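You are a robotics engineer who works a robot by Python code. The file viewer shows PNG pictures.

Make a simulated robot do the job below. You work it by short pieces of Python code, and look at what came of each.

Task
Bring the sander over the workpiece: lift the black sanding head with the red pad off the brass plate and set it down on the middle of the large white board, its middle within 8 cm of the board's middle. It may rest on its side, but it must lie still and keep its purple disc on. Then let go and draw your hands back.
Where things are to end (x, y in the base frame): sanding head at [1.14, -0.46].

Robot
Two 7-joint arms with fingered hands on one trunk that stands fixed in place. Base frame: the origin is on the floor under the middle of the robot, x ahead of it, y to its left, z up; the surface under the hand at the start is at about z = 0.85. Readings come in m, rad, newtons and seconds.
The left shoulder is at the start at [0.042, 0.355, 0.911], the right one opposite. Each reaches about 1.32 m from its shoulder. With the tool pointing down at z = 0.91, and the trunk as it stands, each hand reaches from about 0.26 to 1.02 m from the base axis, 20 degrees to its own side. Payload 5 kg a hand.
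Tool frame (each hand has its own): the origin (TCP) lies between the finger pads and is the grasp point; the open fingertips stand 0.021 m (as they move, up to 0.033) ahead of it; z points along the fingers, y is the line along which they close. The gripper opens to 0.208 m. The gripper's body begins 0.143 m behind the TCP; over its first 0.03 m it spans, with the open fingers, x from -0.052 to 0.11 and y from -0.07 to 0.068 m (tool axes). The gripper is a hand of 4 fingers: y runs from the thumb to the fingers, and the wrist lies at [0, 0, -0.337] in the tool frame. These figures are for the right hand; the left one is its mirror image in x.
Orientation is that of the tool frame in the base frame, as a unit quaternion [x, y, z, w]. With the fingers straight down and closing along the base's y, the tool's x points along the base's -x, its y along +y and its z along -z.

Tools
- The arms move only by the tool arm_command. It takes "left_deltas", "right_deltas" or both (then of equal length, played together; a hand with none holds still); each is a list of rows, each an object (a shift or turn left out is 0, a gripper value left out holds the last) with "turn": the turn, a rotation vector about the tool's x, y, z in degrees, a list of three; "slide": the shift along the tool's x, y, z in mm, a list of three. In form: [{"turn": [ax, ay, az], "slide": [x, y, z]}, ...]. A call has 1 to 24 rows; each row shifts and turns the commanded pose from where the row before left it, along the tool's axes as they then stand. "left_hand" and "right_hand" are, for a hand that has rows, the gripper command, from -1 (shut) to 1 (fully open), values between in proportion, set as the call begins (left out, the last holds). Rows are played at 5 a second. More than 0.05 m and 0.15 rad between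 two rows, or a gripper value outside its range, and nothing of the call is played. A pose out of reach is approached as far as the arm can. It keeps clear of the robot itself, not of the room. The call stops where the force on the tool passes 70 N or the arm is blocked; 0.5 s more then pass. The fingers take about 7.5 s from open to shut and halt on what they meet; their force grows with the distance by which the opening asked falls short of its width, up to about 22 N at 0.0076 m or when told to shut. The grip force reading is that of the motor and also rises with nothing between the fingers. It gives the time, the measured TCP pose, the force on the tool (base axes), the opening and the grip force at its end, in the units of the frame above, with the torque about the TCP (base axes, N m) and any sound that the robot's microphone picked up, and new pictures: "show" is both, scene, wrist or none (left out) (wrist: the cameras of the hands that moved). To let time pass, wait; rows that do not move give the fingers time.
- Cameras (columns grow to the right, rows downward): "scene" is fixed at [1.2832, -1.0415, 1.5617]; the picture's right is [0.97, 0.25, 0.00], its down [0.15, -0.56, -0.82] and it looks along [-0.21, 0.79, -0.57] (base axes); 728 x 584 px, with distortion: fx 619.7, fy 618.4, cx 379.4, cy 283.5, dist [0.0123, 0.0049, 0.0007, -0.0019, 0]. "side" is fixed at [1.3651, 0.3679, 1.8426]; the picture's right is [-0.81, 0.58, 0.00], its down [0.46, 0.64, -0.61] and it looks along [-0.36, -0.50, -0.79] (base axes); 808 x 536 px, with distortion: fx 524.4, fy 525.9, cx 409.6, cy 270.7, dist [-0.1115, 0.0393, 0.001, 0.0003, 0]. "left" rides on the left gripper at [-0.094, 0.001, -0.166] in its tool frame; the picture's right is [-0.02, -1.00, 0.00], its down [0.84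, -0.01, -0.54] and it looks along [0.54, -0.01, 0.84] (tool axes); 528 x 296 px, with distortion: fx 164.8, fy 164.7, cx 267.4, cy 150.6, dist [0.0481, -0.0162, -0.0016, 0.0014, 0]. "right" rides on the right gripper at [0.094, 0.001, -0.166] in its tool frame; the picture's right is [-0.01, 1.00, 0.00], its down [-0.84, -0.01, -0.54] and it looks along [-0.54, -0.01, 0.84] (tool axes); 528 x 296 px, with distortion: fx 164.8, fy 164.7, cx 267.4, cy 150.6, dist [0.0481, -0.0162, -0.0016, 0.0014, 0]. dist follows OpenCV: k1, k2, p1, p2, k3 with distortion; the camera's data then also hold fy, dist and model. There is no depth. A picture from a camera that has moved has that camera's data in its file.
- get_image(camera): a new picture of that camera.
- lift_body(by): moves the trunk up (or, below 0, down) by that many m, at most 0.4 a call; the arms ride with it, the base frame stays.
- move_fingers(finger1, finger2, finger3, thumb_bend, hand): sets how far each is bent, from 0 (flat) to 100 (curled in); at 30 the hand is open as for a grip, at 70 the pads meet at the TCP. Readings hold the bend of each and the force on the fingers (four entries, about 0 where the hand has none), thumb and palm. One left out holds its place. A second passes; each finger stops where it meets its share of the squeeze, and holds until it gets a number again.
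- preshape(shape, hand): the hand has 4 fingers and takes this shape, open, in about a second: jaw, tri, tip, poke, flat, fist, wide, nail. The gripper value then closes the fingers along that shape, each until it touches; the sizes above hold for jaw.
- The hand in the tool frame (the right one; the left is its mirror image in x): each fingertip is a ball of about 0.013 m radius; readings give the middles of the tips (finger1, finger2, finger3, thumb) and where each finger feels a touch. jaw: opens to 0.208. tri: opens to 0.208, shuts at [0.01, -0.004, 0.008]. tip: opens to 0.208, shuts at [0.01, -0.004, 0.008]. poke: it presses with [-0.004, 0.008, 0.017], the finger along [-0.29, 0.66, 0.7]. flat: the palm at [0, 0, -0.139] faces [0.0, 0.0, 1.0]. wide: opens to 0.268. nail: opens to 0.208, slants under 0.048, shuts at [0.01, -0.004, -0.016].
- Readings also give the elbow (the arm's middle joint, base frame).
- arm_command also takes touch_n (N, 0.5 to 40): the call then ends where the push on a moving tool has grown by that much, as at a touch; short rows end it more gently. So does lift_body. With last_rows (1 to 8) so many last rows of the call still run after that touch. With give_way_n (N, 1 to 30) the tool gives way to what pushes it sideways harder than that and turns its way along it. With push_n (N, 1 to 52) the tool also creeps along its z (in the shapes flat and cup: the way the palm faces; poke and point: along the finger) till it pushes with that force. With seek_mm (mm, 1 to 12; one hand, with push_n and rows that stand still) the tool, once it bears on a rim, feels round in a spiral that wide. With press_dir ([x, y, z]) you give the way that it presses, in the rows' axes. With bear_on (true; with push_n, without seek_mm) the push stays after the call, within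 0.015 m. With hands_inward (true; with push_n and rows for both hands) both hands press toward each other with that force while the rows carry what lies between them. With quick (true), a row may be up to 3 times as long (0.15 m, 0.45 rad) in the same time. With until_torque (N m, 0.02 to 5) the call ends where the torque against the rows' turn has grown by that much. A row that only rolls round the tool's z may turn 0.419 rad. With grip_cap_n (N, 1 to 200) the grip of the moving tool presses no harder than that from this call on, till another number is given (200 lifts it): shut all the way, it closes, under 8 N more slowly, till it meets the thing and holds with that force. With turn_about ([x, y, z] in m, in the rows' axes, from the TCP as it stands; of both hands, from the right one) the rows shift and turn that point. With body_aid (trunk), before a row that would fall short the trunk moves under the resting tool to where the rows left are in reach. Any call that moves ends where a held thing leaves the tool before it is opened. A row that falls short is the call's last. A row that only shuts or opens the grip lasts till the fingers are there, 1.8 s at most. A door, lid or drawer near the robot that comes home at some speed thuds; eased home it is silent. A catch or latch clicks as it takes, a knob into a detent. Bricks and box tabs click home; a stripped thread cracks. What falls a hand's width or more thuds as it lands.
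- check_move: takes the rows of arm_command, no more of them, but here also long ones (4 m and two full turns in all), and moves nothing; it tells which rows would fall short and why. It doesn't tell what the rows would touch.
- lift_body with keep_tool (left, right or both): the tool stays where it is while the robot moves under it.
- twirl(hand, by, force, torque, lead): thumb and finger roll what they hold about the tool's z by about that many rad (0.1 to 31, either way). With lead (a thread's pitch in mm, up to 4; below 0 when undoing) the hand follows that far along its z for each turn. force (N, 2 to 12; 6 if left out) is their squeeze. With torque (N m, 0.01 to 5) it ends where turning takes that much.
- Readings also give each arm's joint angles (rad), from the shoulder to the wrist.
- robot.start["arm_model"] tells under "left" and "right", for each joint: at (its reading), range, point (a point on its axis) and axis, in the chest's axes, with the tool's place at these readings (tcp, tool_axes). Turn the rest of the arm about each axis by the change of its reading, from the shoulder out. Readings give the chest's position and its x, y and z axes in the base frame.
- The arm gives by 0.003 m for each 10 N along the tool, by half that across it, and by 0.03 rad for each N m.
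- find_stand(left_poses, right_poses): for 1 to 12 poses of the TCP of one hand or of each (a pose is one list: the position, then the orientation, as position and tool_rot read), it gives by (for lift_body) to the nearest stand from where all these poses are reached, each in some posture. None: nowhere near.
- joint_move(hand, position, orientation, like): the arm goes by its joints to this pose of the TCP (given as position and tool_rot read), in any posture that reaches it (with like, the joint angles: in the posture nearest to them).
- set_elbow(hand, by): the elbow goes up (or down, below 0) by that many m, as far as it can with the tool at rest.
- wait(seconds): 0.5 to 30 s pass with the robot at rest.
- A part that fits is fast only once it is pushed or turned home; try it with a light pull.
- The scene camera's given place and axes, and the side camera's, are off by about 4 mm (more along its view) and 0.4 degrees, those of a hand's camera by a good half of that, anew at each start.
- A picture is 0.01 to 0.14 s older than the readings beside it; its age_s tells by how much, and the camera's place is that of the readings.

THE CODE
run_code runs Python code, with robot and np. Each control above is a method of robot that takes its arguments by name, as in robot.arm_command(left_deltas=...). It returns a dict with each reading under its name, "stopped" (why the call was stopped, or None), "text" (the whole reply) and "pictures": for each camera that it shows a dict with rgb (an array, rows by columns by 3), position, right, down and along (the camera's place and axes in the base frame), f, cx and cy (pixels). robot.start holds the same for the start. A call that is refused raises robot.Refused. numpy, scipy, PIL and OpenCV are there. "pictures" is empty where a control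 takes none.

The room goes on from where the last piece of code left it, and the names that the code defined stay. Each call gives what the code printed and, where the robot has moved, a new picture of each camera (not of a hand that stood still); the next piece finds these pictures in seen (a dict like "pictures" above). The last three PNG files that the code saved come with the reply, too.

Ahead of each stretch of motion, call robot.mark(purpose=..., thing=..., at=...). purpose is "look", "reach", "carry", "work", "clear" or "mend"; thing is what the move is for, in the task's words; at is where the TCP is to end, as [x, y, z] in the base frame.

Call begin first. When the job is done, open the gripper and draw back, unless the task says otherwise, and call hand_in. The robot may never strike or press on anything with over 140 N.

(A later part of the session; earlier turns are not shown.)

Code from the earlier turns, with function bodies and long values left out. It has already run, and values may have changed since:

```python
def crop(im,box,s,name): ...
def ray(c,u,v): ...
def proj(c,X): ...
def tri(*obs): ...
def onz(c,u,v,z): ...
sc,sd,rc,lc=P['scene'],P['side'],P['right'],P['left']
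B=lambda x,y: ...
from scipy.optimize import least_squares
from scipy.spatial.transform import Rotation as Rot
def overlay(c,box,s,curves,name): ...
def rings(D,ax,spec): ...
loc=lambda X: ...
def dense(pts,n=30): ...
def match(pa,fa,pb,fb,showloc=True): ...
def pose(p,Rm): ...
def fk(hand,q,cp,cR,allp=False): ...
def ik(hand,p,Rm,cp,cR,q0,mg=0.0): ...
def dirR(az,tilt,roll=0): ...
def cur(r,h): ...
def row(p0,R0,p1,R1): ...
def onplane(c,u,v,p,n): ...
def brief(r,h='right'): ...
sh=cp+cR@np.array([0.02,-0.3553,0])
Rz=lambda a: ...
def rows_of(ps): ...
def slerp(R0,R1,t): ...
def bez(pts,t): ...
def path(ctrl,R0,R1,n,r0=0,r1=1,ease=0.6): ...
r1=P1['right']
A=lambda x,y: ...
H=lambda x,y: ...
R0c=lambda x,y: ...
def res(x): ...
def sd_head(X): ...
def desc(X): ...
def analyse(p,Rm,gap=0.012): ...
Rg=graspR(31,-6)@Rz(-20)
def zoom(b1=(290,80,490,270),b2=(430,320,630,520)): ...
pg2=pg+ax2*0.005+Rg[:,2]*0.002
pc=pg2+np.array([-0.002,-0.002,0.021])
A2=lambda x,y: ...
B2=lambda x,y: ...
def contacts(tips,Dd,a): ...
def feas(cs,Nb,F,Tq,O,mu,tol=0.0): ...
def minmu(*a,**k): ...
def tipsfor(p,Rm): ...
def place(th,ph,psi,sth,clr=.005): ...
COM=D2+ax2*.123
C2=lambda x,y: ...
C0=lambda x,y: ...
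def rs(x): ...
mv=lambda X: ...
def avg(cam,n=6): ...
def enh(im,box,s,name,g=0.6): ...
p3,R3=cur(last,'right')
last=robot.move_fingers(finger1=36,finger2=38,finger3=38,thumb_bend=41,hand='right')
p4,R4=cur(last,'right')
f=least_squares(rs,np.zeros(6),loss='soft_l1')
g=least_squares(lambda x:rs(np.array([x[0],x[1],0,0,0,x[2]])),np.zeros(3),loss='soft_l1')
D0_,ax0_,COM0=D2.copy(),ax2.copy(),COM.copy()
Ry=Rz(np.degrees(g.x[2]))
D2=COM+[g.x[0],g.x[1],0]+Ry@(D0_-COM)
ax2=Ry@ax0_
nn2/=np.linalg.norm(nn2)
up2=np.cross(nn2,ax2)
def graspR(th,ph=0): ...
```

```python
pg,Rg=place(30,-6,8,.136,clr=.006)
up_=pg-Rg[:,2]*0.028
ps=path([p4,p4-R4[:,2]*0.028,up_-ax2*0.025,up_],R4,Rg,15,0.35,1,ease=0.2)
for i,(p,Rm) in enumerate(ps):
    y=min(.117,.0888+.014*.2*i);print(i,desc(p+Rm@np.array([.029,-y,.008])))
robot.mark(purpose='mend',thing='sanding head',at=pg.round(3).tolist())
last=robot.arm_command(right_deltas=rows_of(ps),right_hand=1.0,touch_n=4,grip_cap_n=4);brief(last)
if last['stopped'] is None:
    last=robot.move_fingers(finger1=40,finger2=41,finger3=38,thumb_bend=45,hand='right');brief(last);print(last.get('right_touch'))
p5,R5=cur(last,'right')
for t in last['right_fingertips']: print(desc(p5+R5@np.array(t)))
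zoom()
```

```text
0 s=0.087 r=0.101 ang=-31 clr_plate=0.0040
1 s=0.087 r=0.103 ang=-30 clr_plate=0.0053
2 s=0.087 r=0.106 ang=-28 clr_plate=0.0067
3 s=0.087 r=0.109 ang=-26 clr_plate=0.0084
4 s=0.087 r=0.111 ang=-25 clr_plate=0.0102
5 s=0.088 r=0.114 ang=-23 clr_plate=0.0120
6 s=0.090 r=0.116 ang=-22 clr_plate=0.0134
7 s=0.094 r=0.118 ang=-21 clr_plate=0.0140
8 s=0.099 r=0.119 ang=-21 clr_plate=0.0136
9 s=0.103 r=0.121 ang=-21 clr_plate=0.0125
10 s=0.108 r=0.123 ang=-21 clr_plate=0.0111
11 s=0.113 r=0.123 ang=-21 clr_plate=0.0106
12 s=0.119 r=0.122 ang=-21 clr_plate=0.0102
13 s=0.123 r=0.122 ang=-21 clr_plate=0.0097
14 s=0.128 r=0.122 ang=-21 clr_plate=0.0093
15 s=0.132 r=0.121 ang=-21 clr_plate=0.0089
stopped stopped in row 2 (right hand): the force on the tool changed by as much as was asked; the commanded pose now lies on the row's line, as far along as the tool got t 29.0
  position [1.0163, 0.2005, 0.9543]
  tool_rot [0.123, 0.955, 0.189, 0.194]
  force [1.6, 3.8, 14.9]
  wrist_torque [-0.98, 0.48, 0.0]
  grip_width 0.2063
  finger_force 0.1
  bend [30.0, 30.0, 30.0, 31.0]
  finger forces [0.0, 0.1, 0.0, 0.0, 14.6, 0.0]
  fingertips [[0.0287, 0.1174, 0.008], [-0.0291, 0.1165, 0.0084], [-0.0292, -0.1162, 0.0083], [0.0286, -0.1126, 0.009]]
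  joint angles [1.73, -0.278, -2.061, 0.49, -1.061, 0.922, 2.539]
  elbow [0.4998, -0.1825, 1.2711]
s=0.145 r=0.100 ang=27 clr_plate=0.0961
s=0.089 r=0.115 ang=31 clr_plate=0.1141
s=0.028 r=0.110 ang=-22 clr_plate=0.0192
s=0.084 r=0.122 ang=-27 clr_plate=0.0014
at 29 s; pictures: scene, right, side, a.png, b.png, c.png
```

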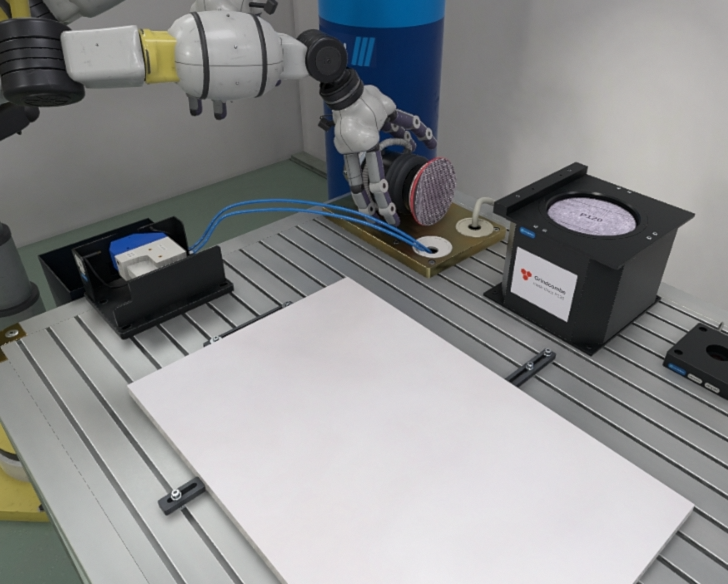

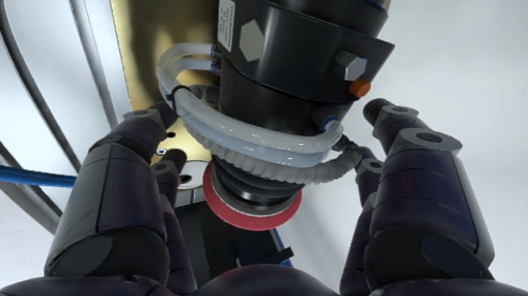

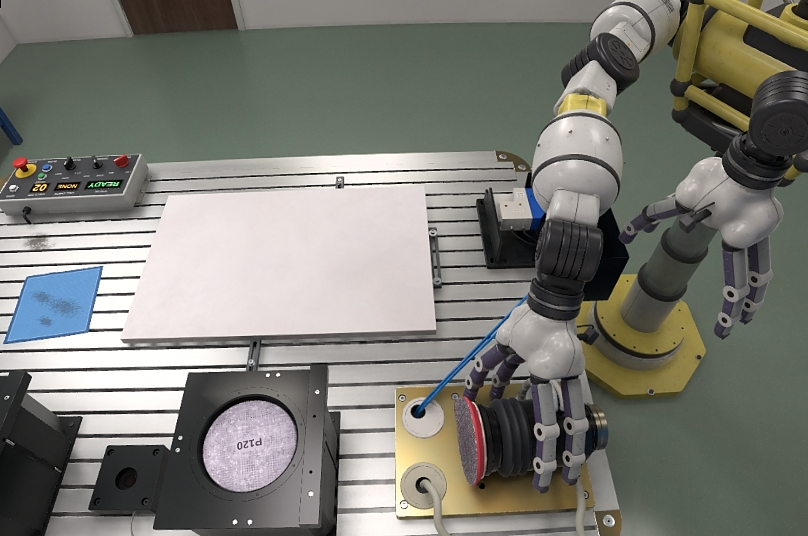

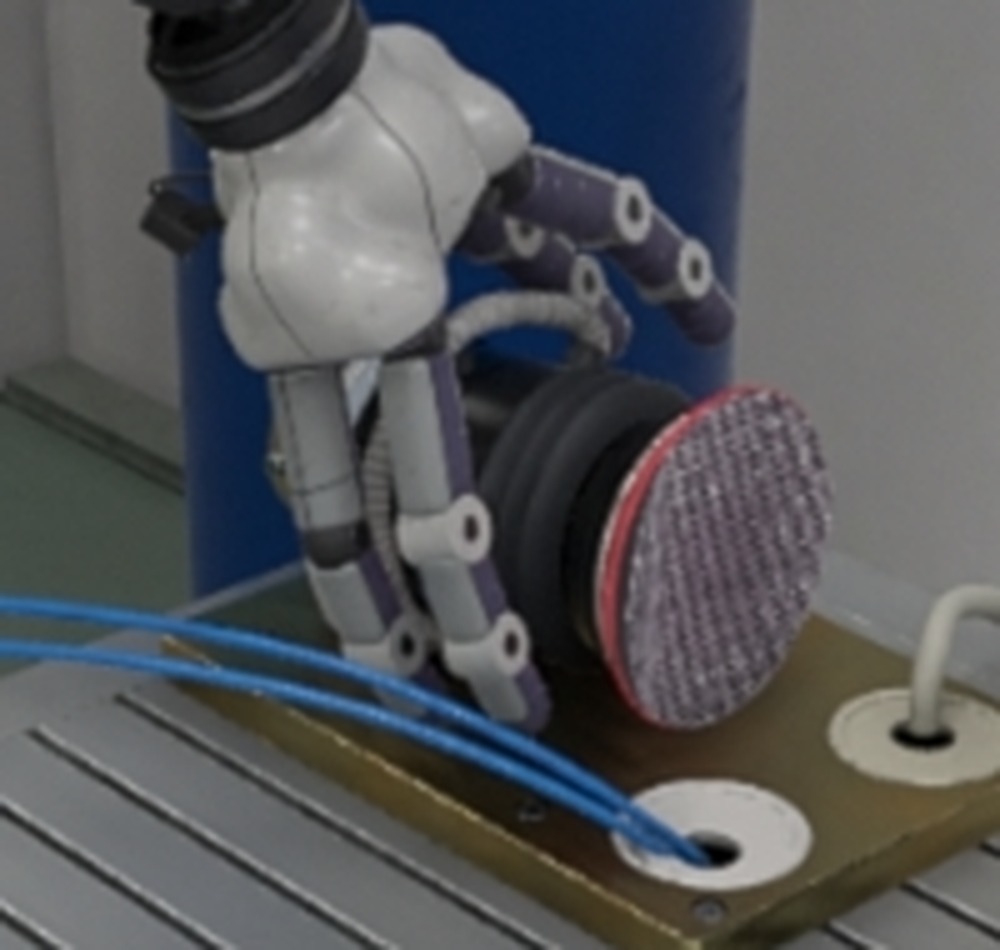

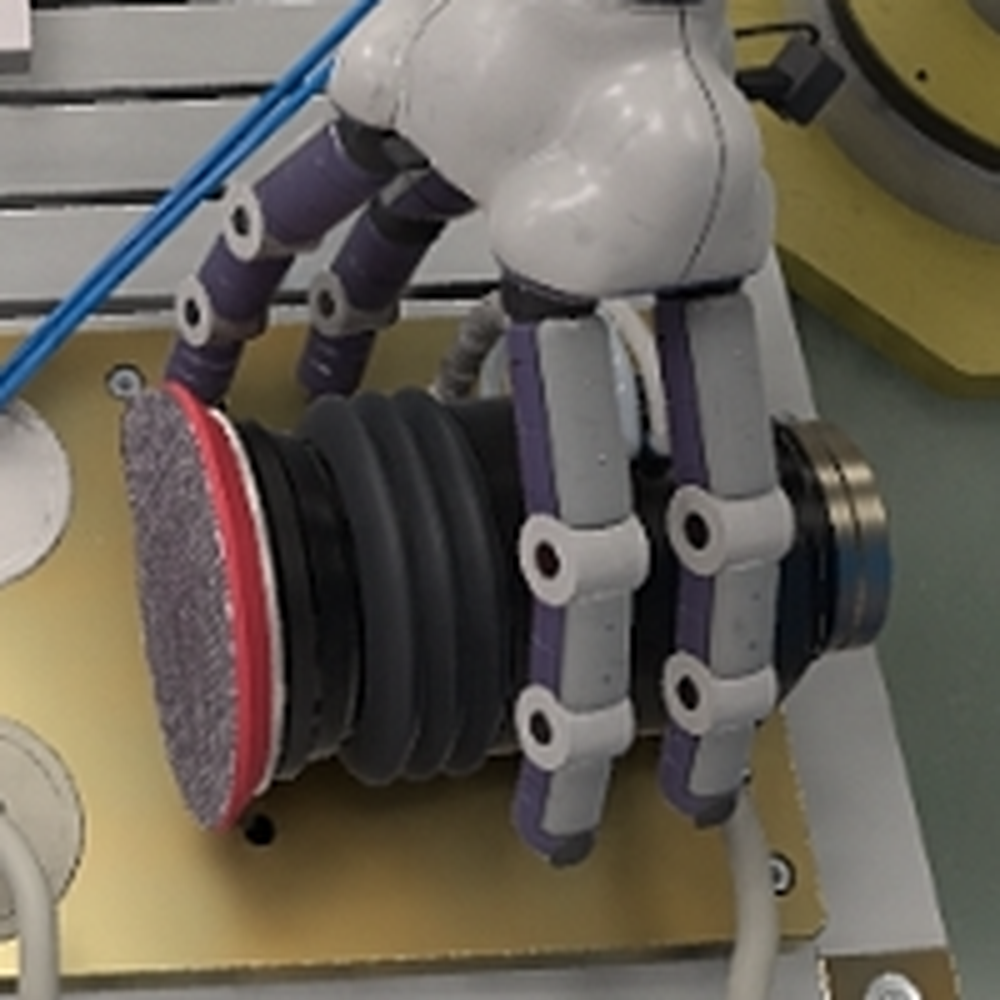

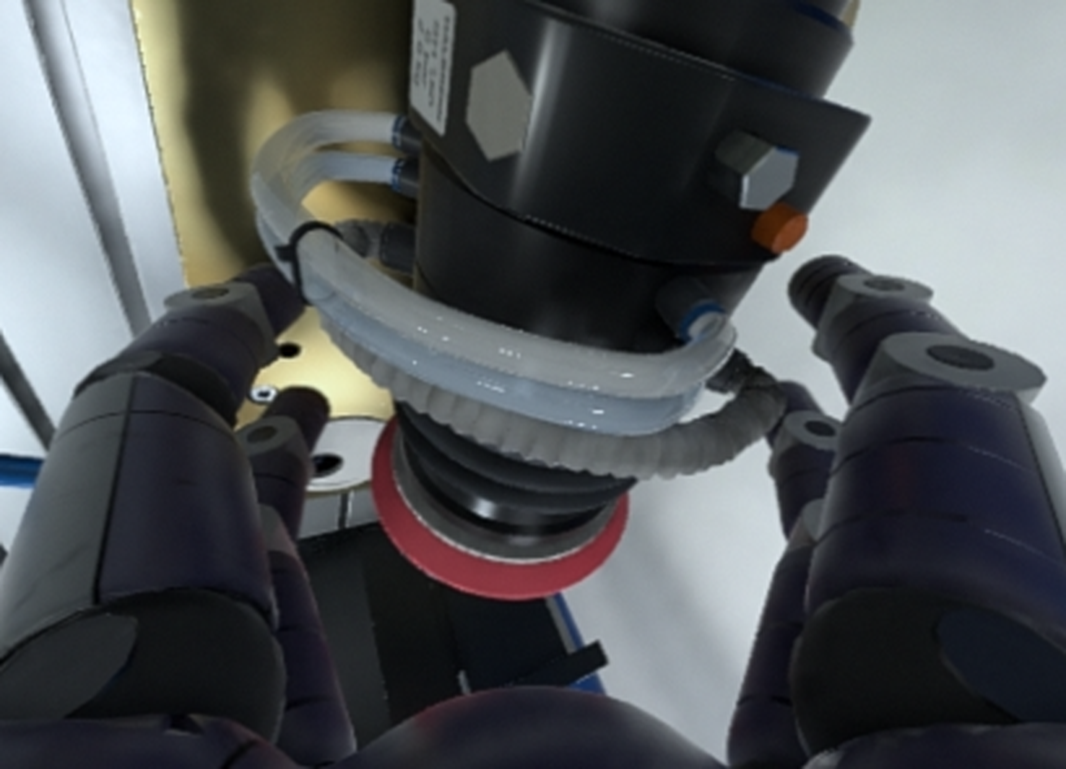

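```python
last=robot.arm_command(right_deltas=rows_of([ps[i] for i in (2,4,6,8,10,12,14,15)]));brief(last)
p5,R5=cur(last,'right');print(p5-up_,np.degrees(Rot.from_matrix(Rg.T@R5).as_rotvec()))
if last['stopped'] is None and max(last['right_finger forces'])<1 and np.linalg.norm(p5-up_)<0.008:
    last=robot.move_fingers(finger1=40,finger2=41,finger3=38,thumb_bend=45,hand='right');brief(last);print(last.get('right_touch'))
p5,R5=cur(last,'right')
for t in last['right_fingertips']: print(desc(p5+R5@np.array(t)))
zoom()
```

```text
stopped None t 30.9
  position [0.9865, 0.2175, 0.9624]
  tool_rot [0.182, 0.945, 0.214, 0.168]
  force [-0.9, 0.3, -0.4]
  wrist_torque [0.03, 0.01, 0.03]
  grip_width 0.2077
  finger_force 0.0
  bend [30.0, 30.0, 30.0, 30.0]
  finger forces [0.0, 0.0, 0.0, 0.0, 0.0, 0.0]
  fingertips [[0.0287, 0.1174, 0.008], [-0.0291, 0.1165, 0.0084], [-0.0292, -0.1162, 0.0083], [0.0301, -0.1166, 0.0081]]
  joint angles [1.789, -0.222, -2.073, 0.67, -1.054, 0.867, 2.765]
  elbow [0.5003, -0.2125, 1.3042]
[ 0.00181778  0.00295647 -0.00515401] [ 0.30965592 -0.04981743  0.17080034]
stopped None t 32.2
  position [0.9863, 0.2177, 0.9625]
  tool_rot [0.18, 0.945, 0.214, 0.169]
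  force [-0.6, 0.3, 0.4]
  wrist_torque [-0.03, -0.01, 0.01]
  grip_width 0.222
  finger_force 0.1
  bend [30.0, 31.0, 31.0, 29.0]
  finger forces [0.1, 0.1, 0.0, 0.1, 0.1, 0.0]
  fingertips [[0.0292, 0.1181, 0.0064], [-0.0289, 0.1163, 0.008], [-0.0288, -0.1164, 0.0075], [0.03, -0.119, 0.0077]]
  joint angles [1.789, -0.222, -2.073, 0.67, -1.054, 0.869, 2.763]
  elbow [0.501, -0.21, 1.3013]
None
s=0.166 r=0.114 ang=35 clr_plate=0.1149
s=0.108 r=0.121 ang=37 clr_plate=0.1268
s=0.076 r=0.112 ang=-20 clr_plate=0.0189
s=0.133 r=0.122 ang=-24 clr_plate=0.0033
at 32 s; pictures: scene, right, side, a.png, b.png, c.png
```

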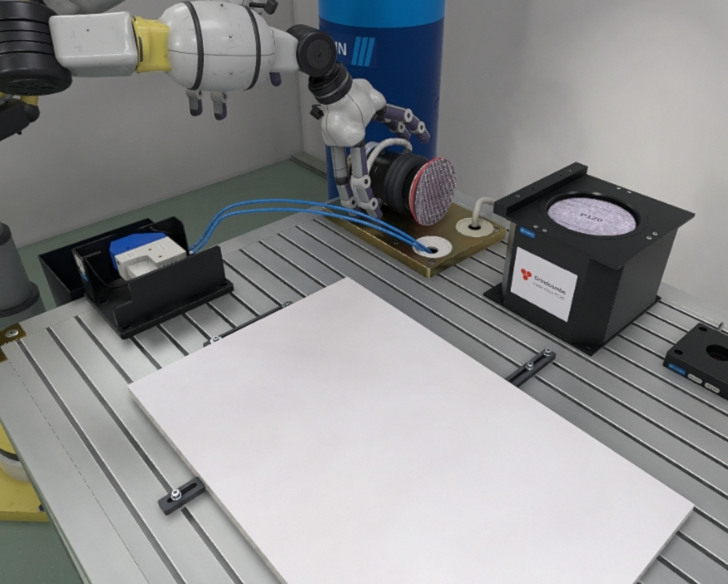

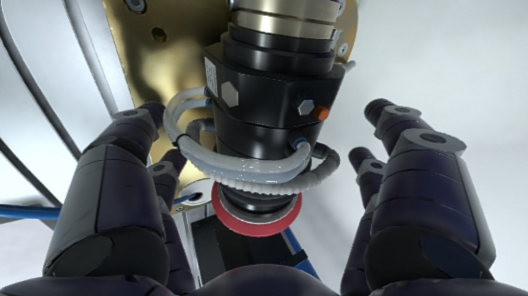

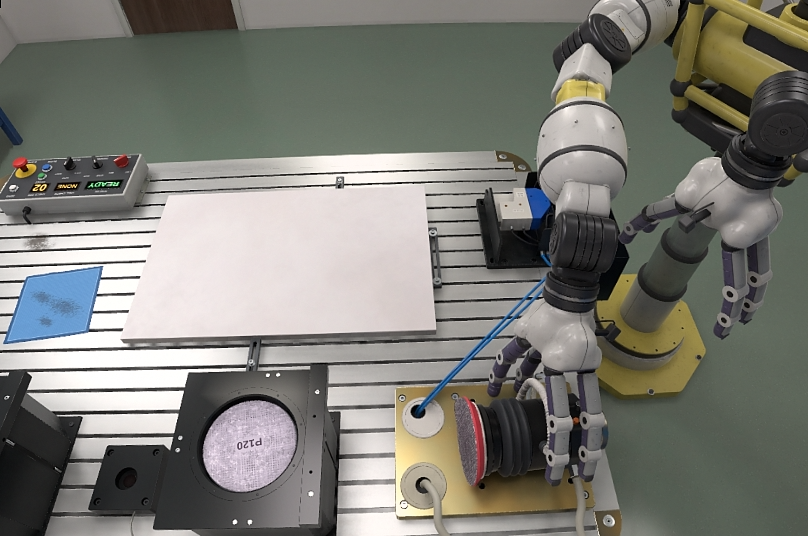

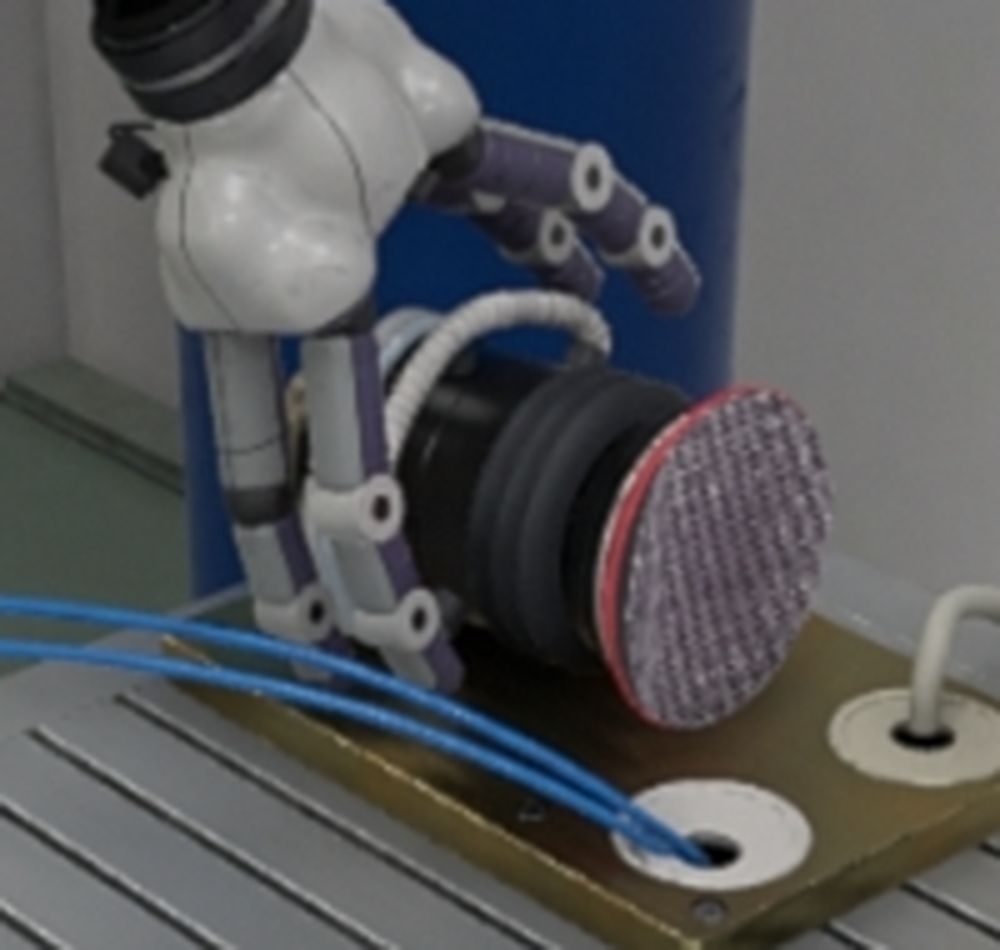

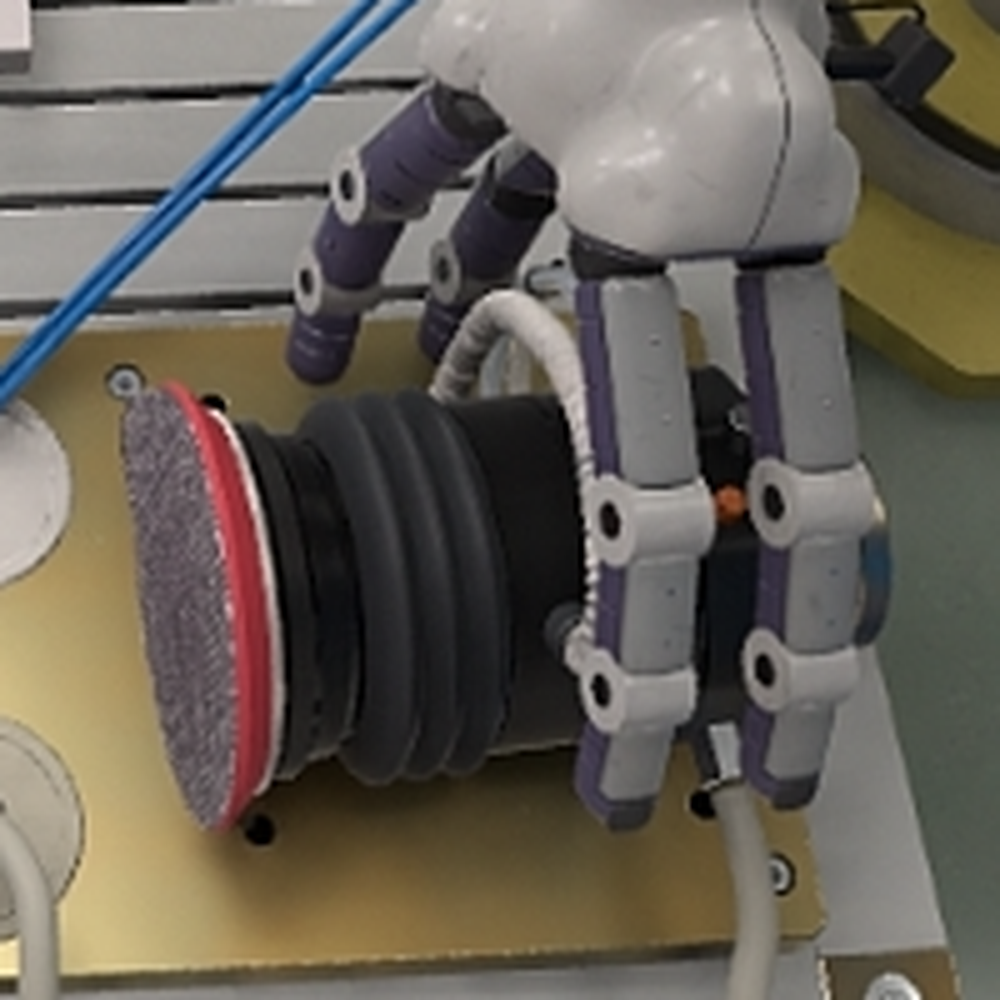

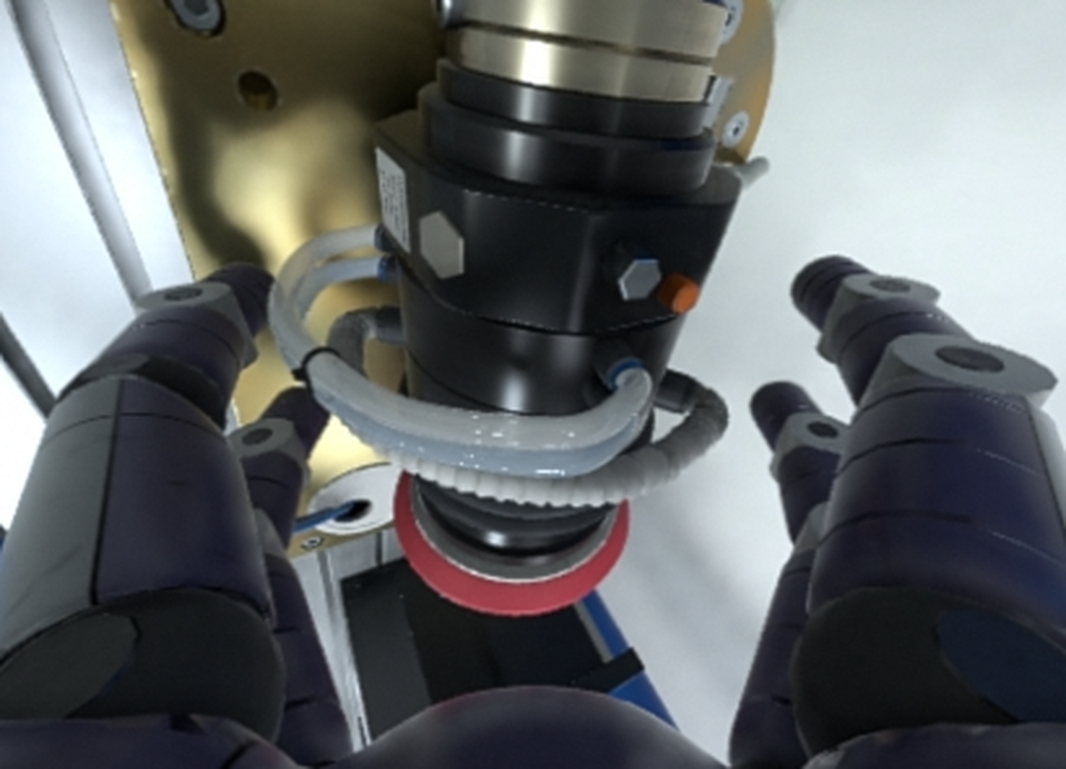

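```python
Z={'slide':[0,0,0]}
last=robot.arm_command(right_deltas=[Z]*3,right_hand=0.42,grip_cap_n=8);brief(last);print(last.get('right_touch'))
p5,R5=cur(last,'right')
for t in last['right_fingertips']: print(desc(p5+R5@np.array(t)))
zoom()
```

```text
stopped None t 34.5
  position [0.9884, 0.2139, 0.9603]
  tool_rot [0.18, 0.946, 0.212, 0.167]
  force [-0.3, -5.7, -0.6]
  wrist_torque [-0.08, 0.02, 0.09]
  grip_width 0.1477
  finger_force 1.8
  bend [43.0, 43.0, 44.0, 39.0]
  finger forces [0.0, 1.8, 0.1, 0.0, 6.0, 0.0]
  fingertips [[0.0291, 0.0835, 0.0097], [-0.0287, 0.0834, 0.0092], [-0.0295, -0.0801, 0.0085], [0.0306, -0.1016, 0.0076]]
  joint angles [1.787, -0.222, -2.073, 0.667, -1.054, 0.873, 2.758]
  elbow [0.5049, -0.2102, 1.3003]
[None, [-0.021, 0.0809, -0.003], None, [0.0337, -0.0918, 0.0081]]
s=0.157 r=0.076 ang=35 clr_plate=0.0935
s=0.100 r=0.085 ang=38 clr_plate=0.1078
s=0.077 r=0.080 ang=-18 clr_plate=0.0332
s=0.133 r=0.108 ang=-23 clr_plate=0.0096
at 34 s; pictures: scene, right, side, a.png, b.png, c.png
```

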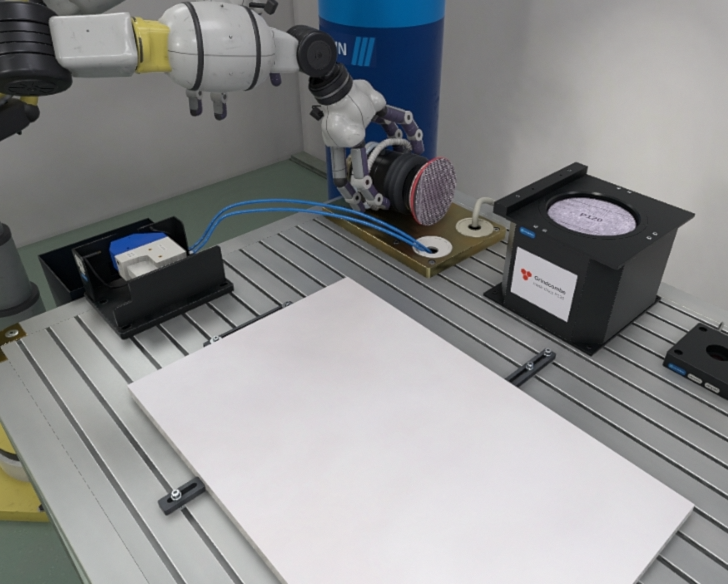

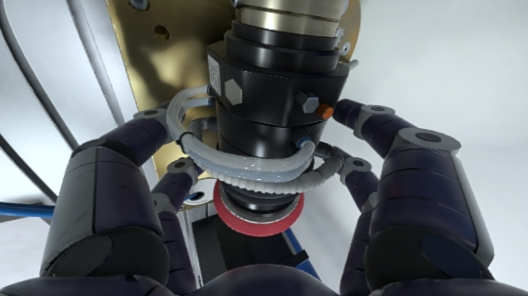

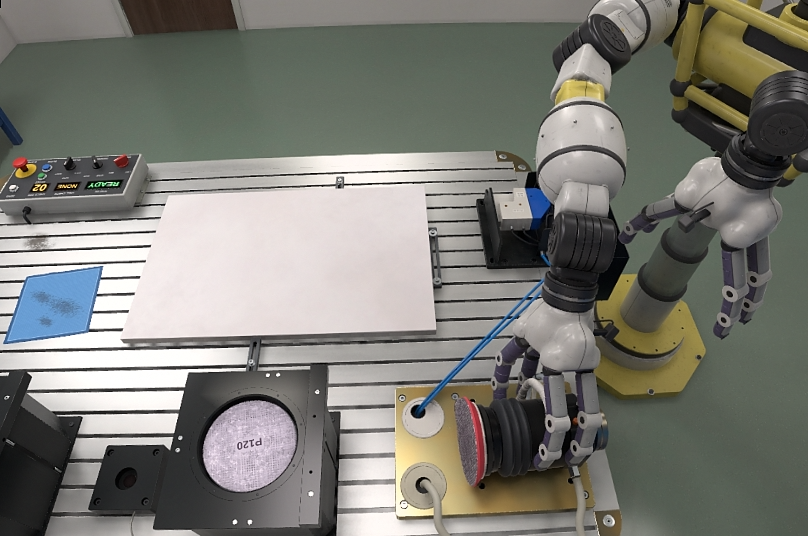

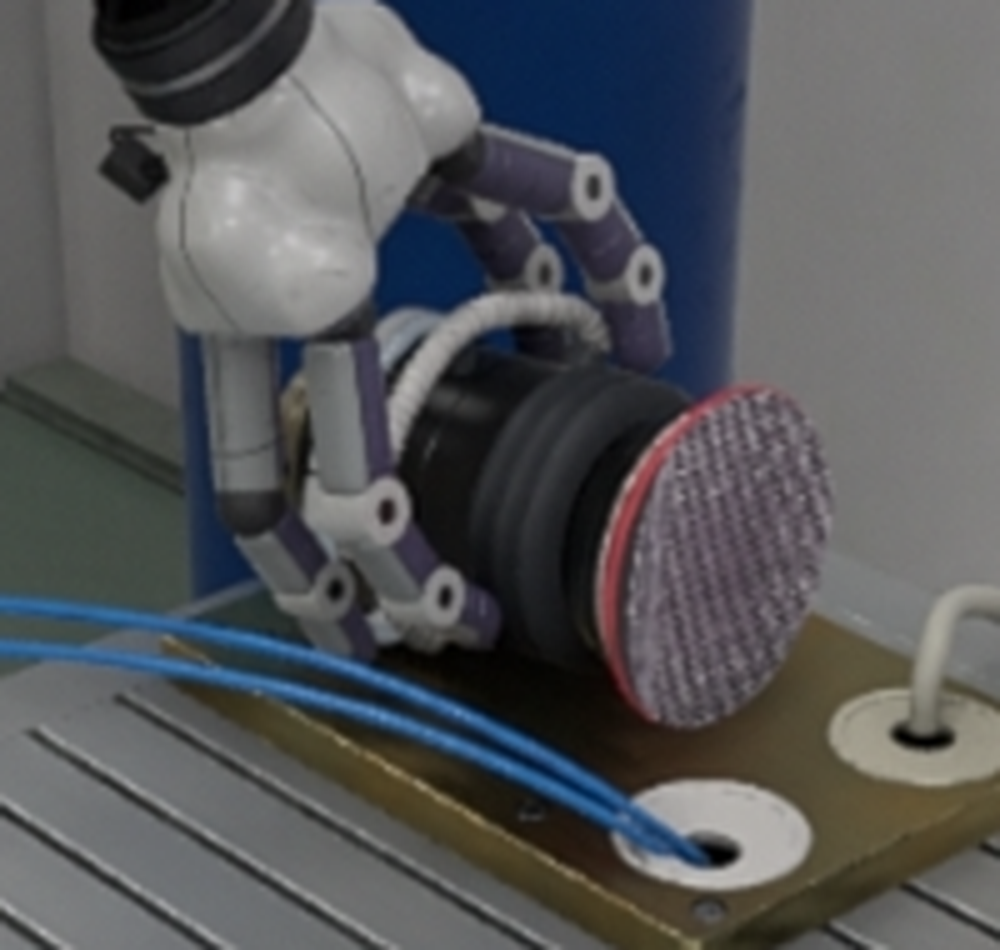

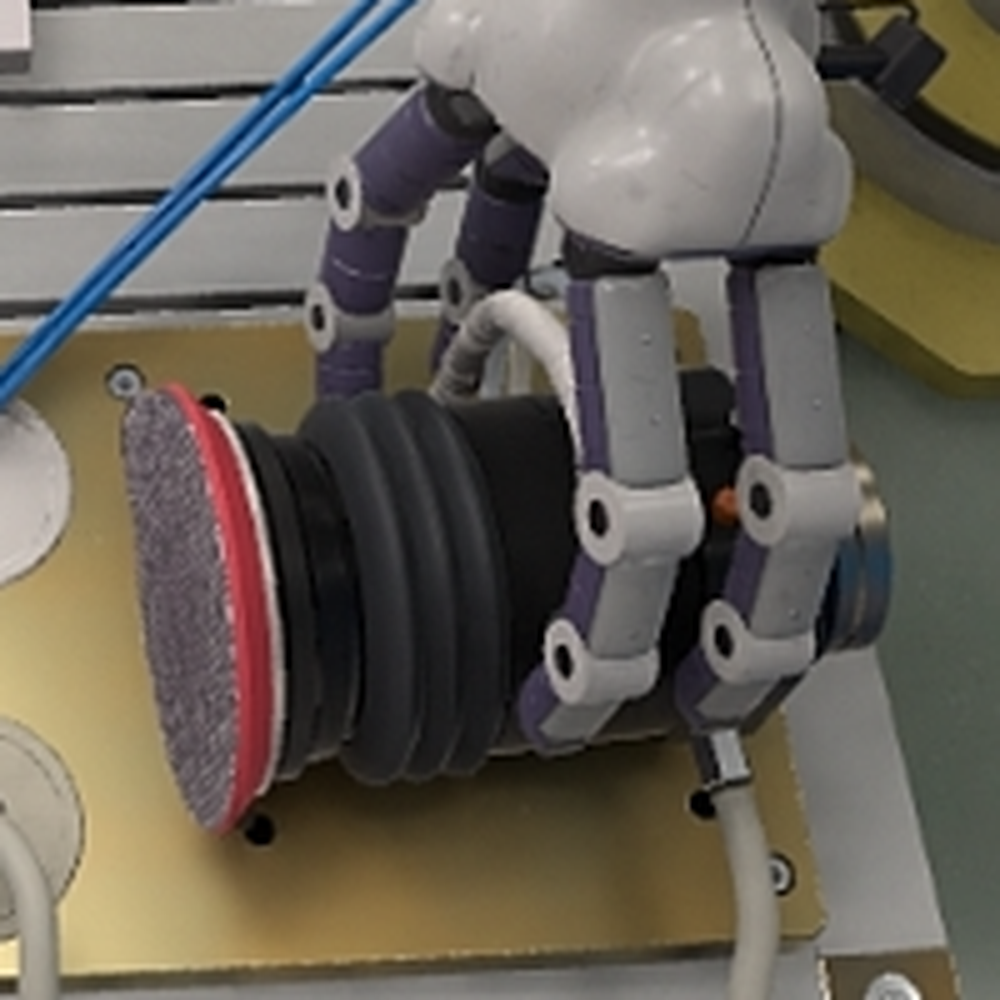

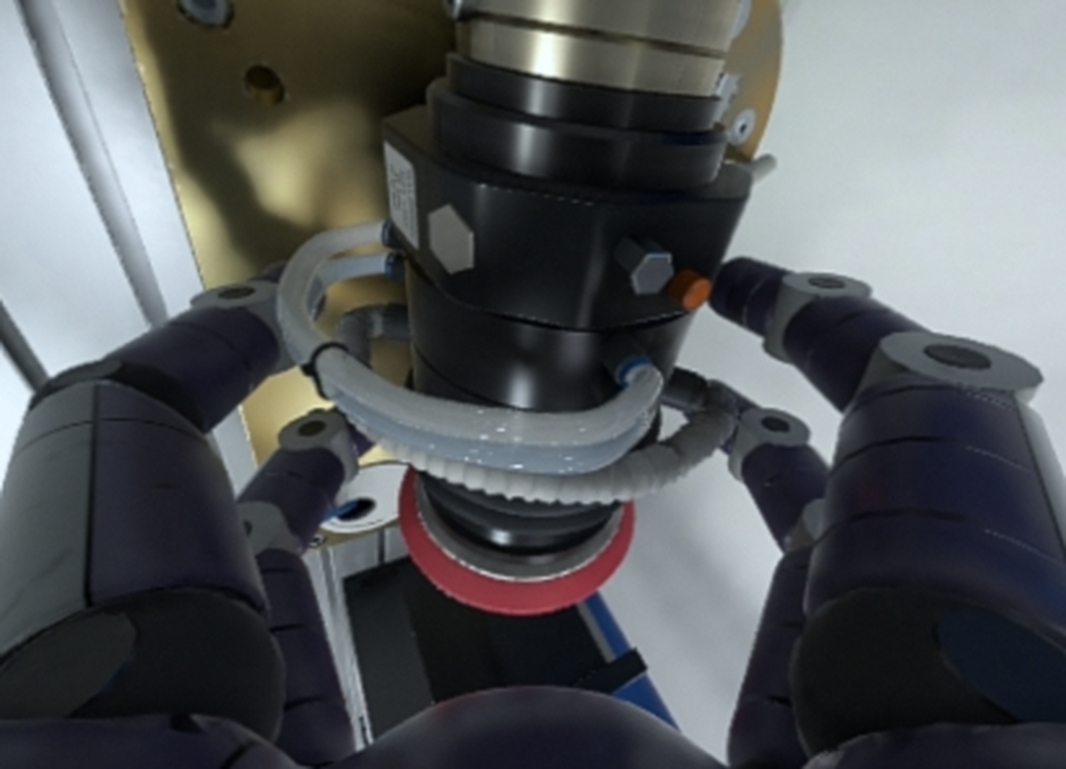

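```python
pL,RL=cur(last,'left')
BC=np.array([1.138,-0.46,0.934])
for off in ((0,0),(-0.025,0.018),(-0.04,0.03)):
  for azx in (146,131):
    a=np.array([np.cos(np.radians(azx)),np.sin(np.radians(azx)),-0.08])
    F=BC+[off[0],off[1],0]+a*0.11
    for tilt in (50,55,60,65,70):
      for az in (-36,-55):
        Rm=dirR(az,tilt,0)
        w=F-Rm[:,2]*.337
        t=robot.check_move(left_deltas=[row(pL,RL,F,Rm)],right_deltas=[row(p5,R5,np.array([1.0,-0.6,1.0]),R5)])['text'].split('\n')[0]
        print(off,azx,tilt,az,w.round(2),np.linalg.norm(w-[0.02,0.355,1.212]).round(3),t[:150])
```

```text
(0, 0) 131 50 -36 [ 0.86 -0.23  1.14] 1.021 left hand would fall short: row 1 (row 1: the arm would meet the robot's body; short by 0.108 m and 0.157 rad; no clear posture reaches the last pose 
(0, 0) 131 50 -55 [ 0.92 -0.17  1.14] 1.04 left hand would fall short: row 1 (row 1: the arm would meet the robot's body; short by 0.101 m and 0.157 rad; no clear posture reaches the last pose 
(0, 0) 131 55 -36 [ 0.84 -0.21  1.12] 1.005 left hand would fall short: row 1 (row 1: the arm would meet the robot's body; short by 0.081 m and 0.122 rad; no clear posture reaches the last pose 
(0, 0) 131 55 -55 [ 0.91 -0.15  1.12] 1.026 left hand would fall short: row 1 (row 1: the arm would meet the robot's body; short by 0.075 m and 0.122 rad; no clear posture reaches the last pose 
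(0, 0) 131 60 -36 [ 0.83 -0.21  1.09] 0.992 left hand would fall short: row 1 (row 1: the arm would meet the robot's body; short by 0.062 m and 0.105 rad; no clear posture reaches the last pose 
(0, 0) 131 60 -55 [ 0.9  -0.14  1.09] 1.014 left hand would fall short: row 1 (row 1: the arm would meet the robot's body; short by 0.056 m and 0.087 rad; no clear posture reaches the last pose 
(0, 0) 131 65 -36 [ 0.82 -0.2   1.07] 0.982 left hand would fall short: row 1 (row 1: the arm would meet the robot's body; short by 0.048 m and 0.07 rad; no clear posture reaches the last pose f
(0, 0) 131 65 -55 [ 0.89 -0.13  1.07] 1.005 left hand would fall short: row 1 (row 1: the arm would meet the robot's body; short by 0.044 m and 0.087 rad; no clear posture reaches the last pose 
(0, 0) 131 70 -36 [ 0.81 -0.19  1.04] 0.975 left hand would fall short: row 1 (row 1: the arm would meet the robot's body; short by 0.037 m and 0.07 rad; no clear posture reaches the last pose f
(0, 0) 131 70 -55 [ 0.88 -0.12  1.04] 1.0 left hand would fall short: row 1 (row 1: the arm would meet the robot's body; short by 0.032 m and 0.07 rad; no clear posture reaches the last pose f
(-0.025, 0.018) 146 50 -36 [ 0.81 -0.23  1.14] 0.987 left hand would fall short: row 1 (row 1: the arm would meet the robot's body; short by 0.071 m and 0.087 rad; no clear posture reaches the last pose 
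(-0.025, 0.018) 146 50 -55 [ 0.87 -0.17  1.14] 1.004 left hand would fall short: row 1 (row 1: the arm would meet the robot's body; short by 0.057 m and 0.105 rad; no clear posture reaches the last pose 
(-0.025, 0.018) 146 55 -36 [ 0.8  -0.22  1.12] 0.971 left hand would fall short: row 1 (row 1: the arm would meet the robot's body; short by 0.049 m and 0.087 rad; no clear posture reaches the last pose 
(-0.025, 0.018) 146 55 -55 [ 0.86 -0.15  1.12] 0.99 left hand would fall short: row 1 (row 1: the arm would meet the robot's body; short by 0.037 m and 0.07 rad; no clear posture reaches the last pose f
(-0.025, 0.018) 146 60 -36 [ 0.79 -0.21  1.09] 0.958 left hand would fall short: row 1 (row 1: the arm would meet the robot's body; short by 0.033 m and 0.052 rad; no clear posture reaches the last pose 
(-0.025, 0.018) 146 60 -55 [ 0.85 -0.14  1.09] 0.978 left hand would fall short: row 1 (row 1: the arm would meet the robot's body; short by 0.019 m and 0.035 rad; no clear posture reaches the last pose 
(-0.025, 0.018) 146 65 -36 [ 0.77 -0.2   1.07] 0.948 left hand would fall short: row 1 (row 1: the arm would meet the robot's body; short by 0.019 m and 0.035 rad; no clear posture reaches the last pose 
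(-0.025, 0.018) 146 65 -55 [ 0.85 -0.13  1.07] 0.969 left hand would fall short: row 1 (row 1: the arm would meet the robot's body; short by 0.005 m and 0.017 rad; the last pose is in reach with the trun
(-0.025, 0.018) 146 70 -36 [ 0.77 -0.19  1.04] 0.942 every row is in reach
(-0.025, 0.018) 146 70 -55 [ 0.84 -0.12  1.04] 0.964 every row is in reach
(-0.025, 0.018) 131 50 -36 [ 0.83 -0.21  1.14] 0.99 left hand would fall short: row 1 (row 1: the arm would meet the robot's body; short by 0.062 m and 0.087 rad; no clear posture reaches the last pose 
(-0.025, 0.018) 131 50 -55 [ 0.89 -0.15  1.14] 1.01 left hand would fall short: row 1 (row 1: the arm would meet the robot's body; short by 0.057 m and 0.105 rad; no clear posture reaches the last pose 
(-0.025, 0.018) 131 55 -36 [ 0.82 -0.2   1.12] 0.974 left hand would fall short: row 1 (row 1: the arm would meet the robot's body; short by 0.041 m and 0.052 rad; no clear posture reaches the last pose 
(-0.025, 0.018) 131 55 -55 [ 0.88 -0.13  1.12] 0.995 left hand would fall short: row 1 (row 1: the arm would meet the robot's body; short by 0.037 m and 0.07 rad; no clear posture reaches the last pose f
(-0.025, 0.018) 131 60 -36 [ 0.8  -0.19  1.09] 0.961 left hand would fall short: row 1 (row 1: the arm would meet the robot's body; short by 0.022 m and 0.035 rad; no clear posture reaches the last pose 
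(-0.025, 0.018) 131 60 -55 [ 0.87 -0.12  1.09] 0.984 left hand would fall short: row 1 (row 1: the arm would meet the robot's body; short by 0.02 m and 0.035 rad; no clear posture reaches the last pose f
(-0.025, 0.018) 131 65 -36 [ 0.79 -0.18  1.07] 0.951 left hand would fall short: row 1 (row 1: the arm would meet the robot's body; short by 0.011 m and 0.017 rad; another posture of the arm reaches the 
(-0.025, 0.018) 131 65 -55 [ 0.87 -0.11  1.07] 0.975 left hand would fall short: row 1 (row 1: the arm would meet the robot's body; short by 0.007 m and 0.017 rad; the last pose is in reach with the trun
(-0.025, 0.018) 131 70 -36 [ 0.78 -0.17  1.04] 0.945 every row is in reach
(-0.025, 0.018) 131 70 -55 [ 0.86 -0.1   1.04] 0.97 every row is in reach
(-0.04, 0.03) 146 50 -36 [ 0.8  -0.22  1.14] 0.968 left hand would fall short: row 1 (row 1: the arm would meet the robot's body; short by 0.045 m and 0.07 rad; no clear posture reaches the last pose f
(-0.04, 0.03) 146 50 -55 [ 0.86 -0.16  1.14] 0.985 left hand would fall short: row 1 (row 1: the arm would meet the robot's body; short by 0.033 m and 0.052 rad; no clear posture reaches the last pose 
(-0.04, 0.03) 146 55 -36 [ 0.78 -0.21  1.12] 0.952 left hand would fall short: row 1 (row 1: the arm would meet the robot's body; short by 0.024 m and 0.035 rad; no clear posture reaches the last pose 
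(-0.04, 0.03) 146 55 -55 [ 0.85 -0.14  1.12] 0.971 left hand would fall short: row 1 (row 1: the arm would meet the robot's body; short by 0.012 m and 0.017 rad; no clear posture reaches the last pose 
(-0.04, 0.03) 146 60 -36 [ 0.77 -0.2   1.09] 0.939 every row is in reach
(-0.04, 0.03) 146 60 -55 [ 0.84 -0.13  1.09] 0.959 every row is in reach
(-0.04, 0.03) 146 65 -36 [ 0.76 -0.19  1.07] 0.929 every row is in reach
(-0.04, 0.03) 146 65 -55 [ 0.83 -0.12  1.07] 0.951 every row is in reach
(-0.04, 0.03) 146 70 -36 [ 0.75 -0.18  1.04] 0.923 every row is in reach
(-0.04, 0.03) 146 70 -55 [ 0.83 -0.11  1.04] 0.945 every row is in reach
(-0.04, 0.03) 131 50 -36 [ 0.82 -0.2   1.14] 0.971 left hand would fall short: row 1 (row 1: the arm would meet the robot's body; short by 0.037 m and 0.052 rad; no clear posture reaches the last pose 
(-0.04, 0.03) 131 50 -55 [ 0.88 -0.14  1.14] 0.991 left hand would fall short: row 1 (row 1: the arm would meet the robot's body; short by 0.033 m and 0.052 rad; no clear posture reaches the last pose 
(-0.04, 0.03) 131 55 -36 [ 0.8  -0.18  1.12] 0.955 left hand would fall short: row 1 (row 1: the arm would meet the robot's body; short by 0.016 m and 0.017 rad; no clear posture reaches the last pose 
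(-0.04, 0.03) 131 55 -55 [ 0.87 -0.12  1.12] 0.976 left hand would fall short: row 1 (row 1: the arm would meet the robot's body; short by 0.012 m and 0.017 rad; no clear posture reaches the last pose 
(-0.04, 0.03) 131 60 -36 [ 0.79 -0.18  1.09] 0.942 every row is in reach
(-0.04, 0.03) 131 60 -55 [ 0.86 -0.11  1.09] 0.965 every row is in reach
(-0.04, 0.03) 131 65 -36 [ 0.78 -0.17  1.07] 0.932 every row is in reach
(-0.04, 0.03) 131 65 -55 [ 0.85 -0.1   1.07] 0.957 every row is in reach
(-0.04, 0.03) 131 70 -36 [ 0.77 -0.16  1.04] 0.926 every row is in reach
(-0.04, 0.03) 131 70 -55 [ 0.84 -0.09  1.04] 0.951 every row is in reach
at 34 s; pictures: scene, side
```

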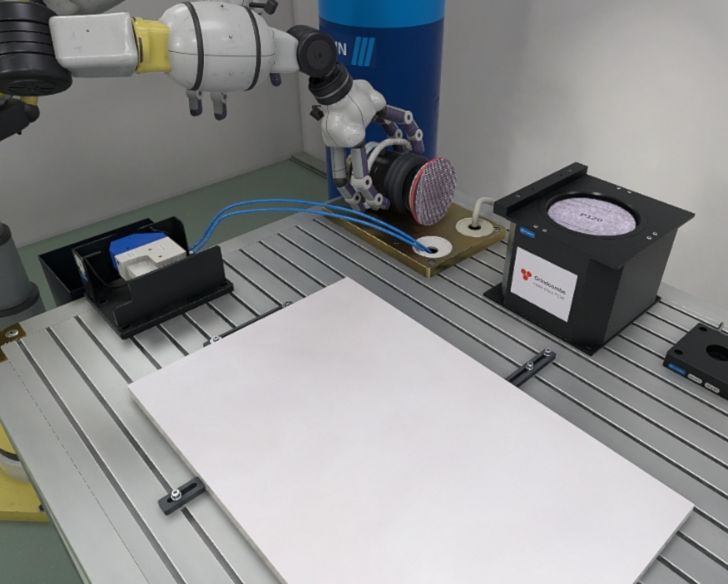

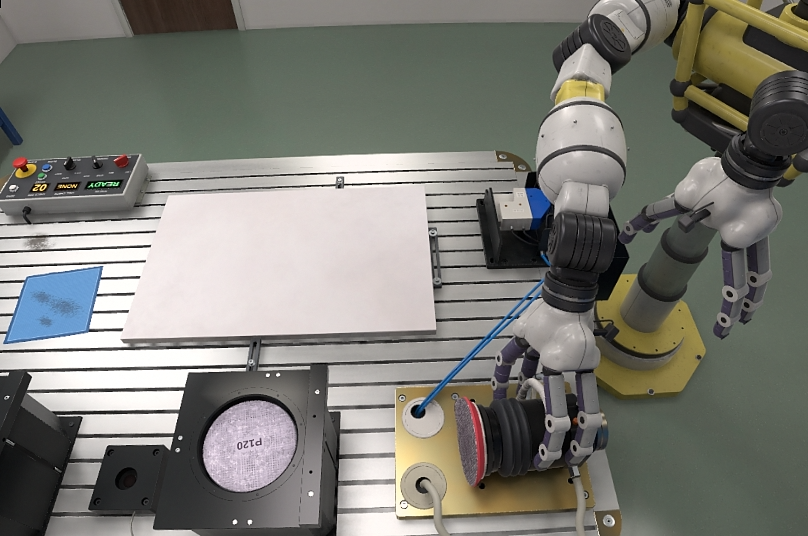

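```python
h5=robot.get_image(camera='right')['pictures']['right'];s5=robot.get_image(camera='side')['pictures']['side']
spec=[(0.003,.075,'lime'),(0.172,.06,'yellow'),(0.205,.05,'cyan'),(0.218,.05,'cyan'),(0.226,.041,'magenta'),(0.247,.041,'red')]
overlay(h5,(160,0,380,250),4.5,rings(D2,ax2,spec),'a.png');overlay(sd,(520,370,640,490),8,rings(D0_,ax0_,spec),'b.png');overlay(r1,(220,0,360,100),7,rings(D0_,ax0_,spec),'c.png')
```

```text
at 34 s; pictures: a.png, b.png, c.png
```

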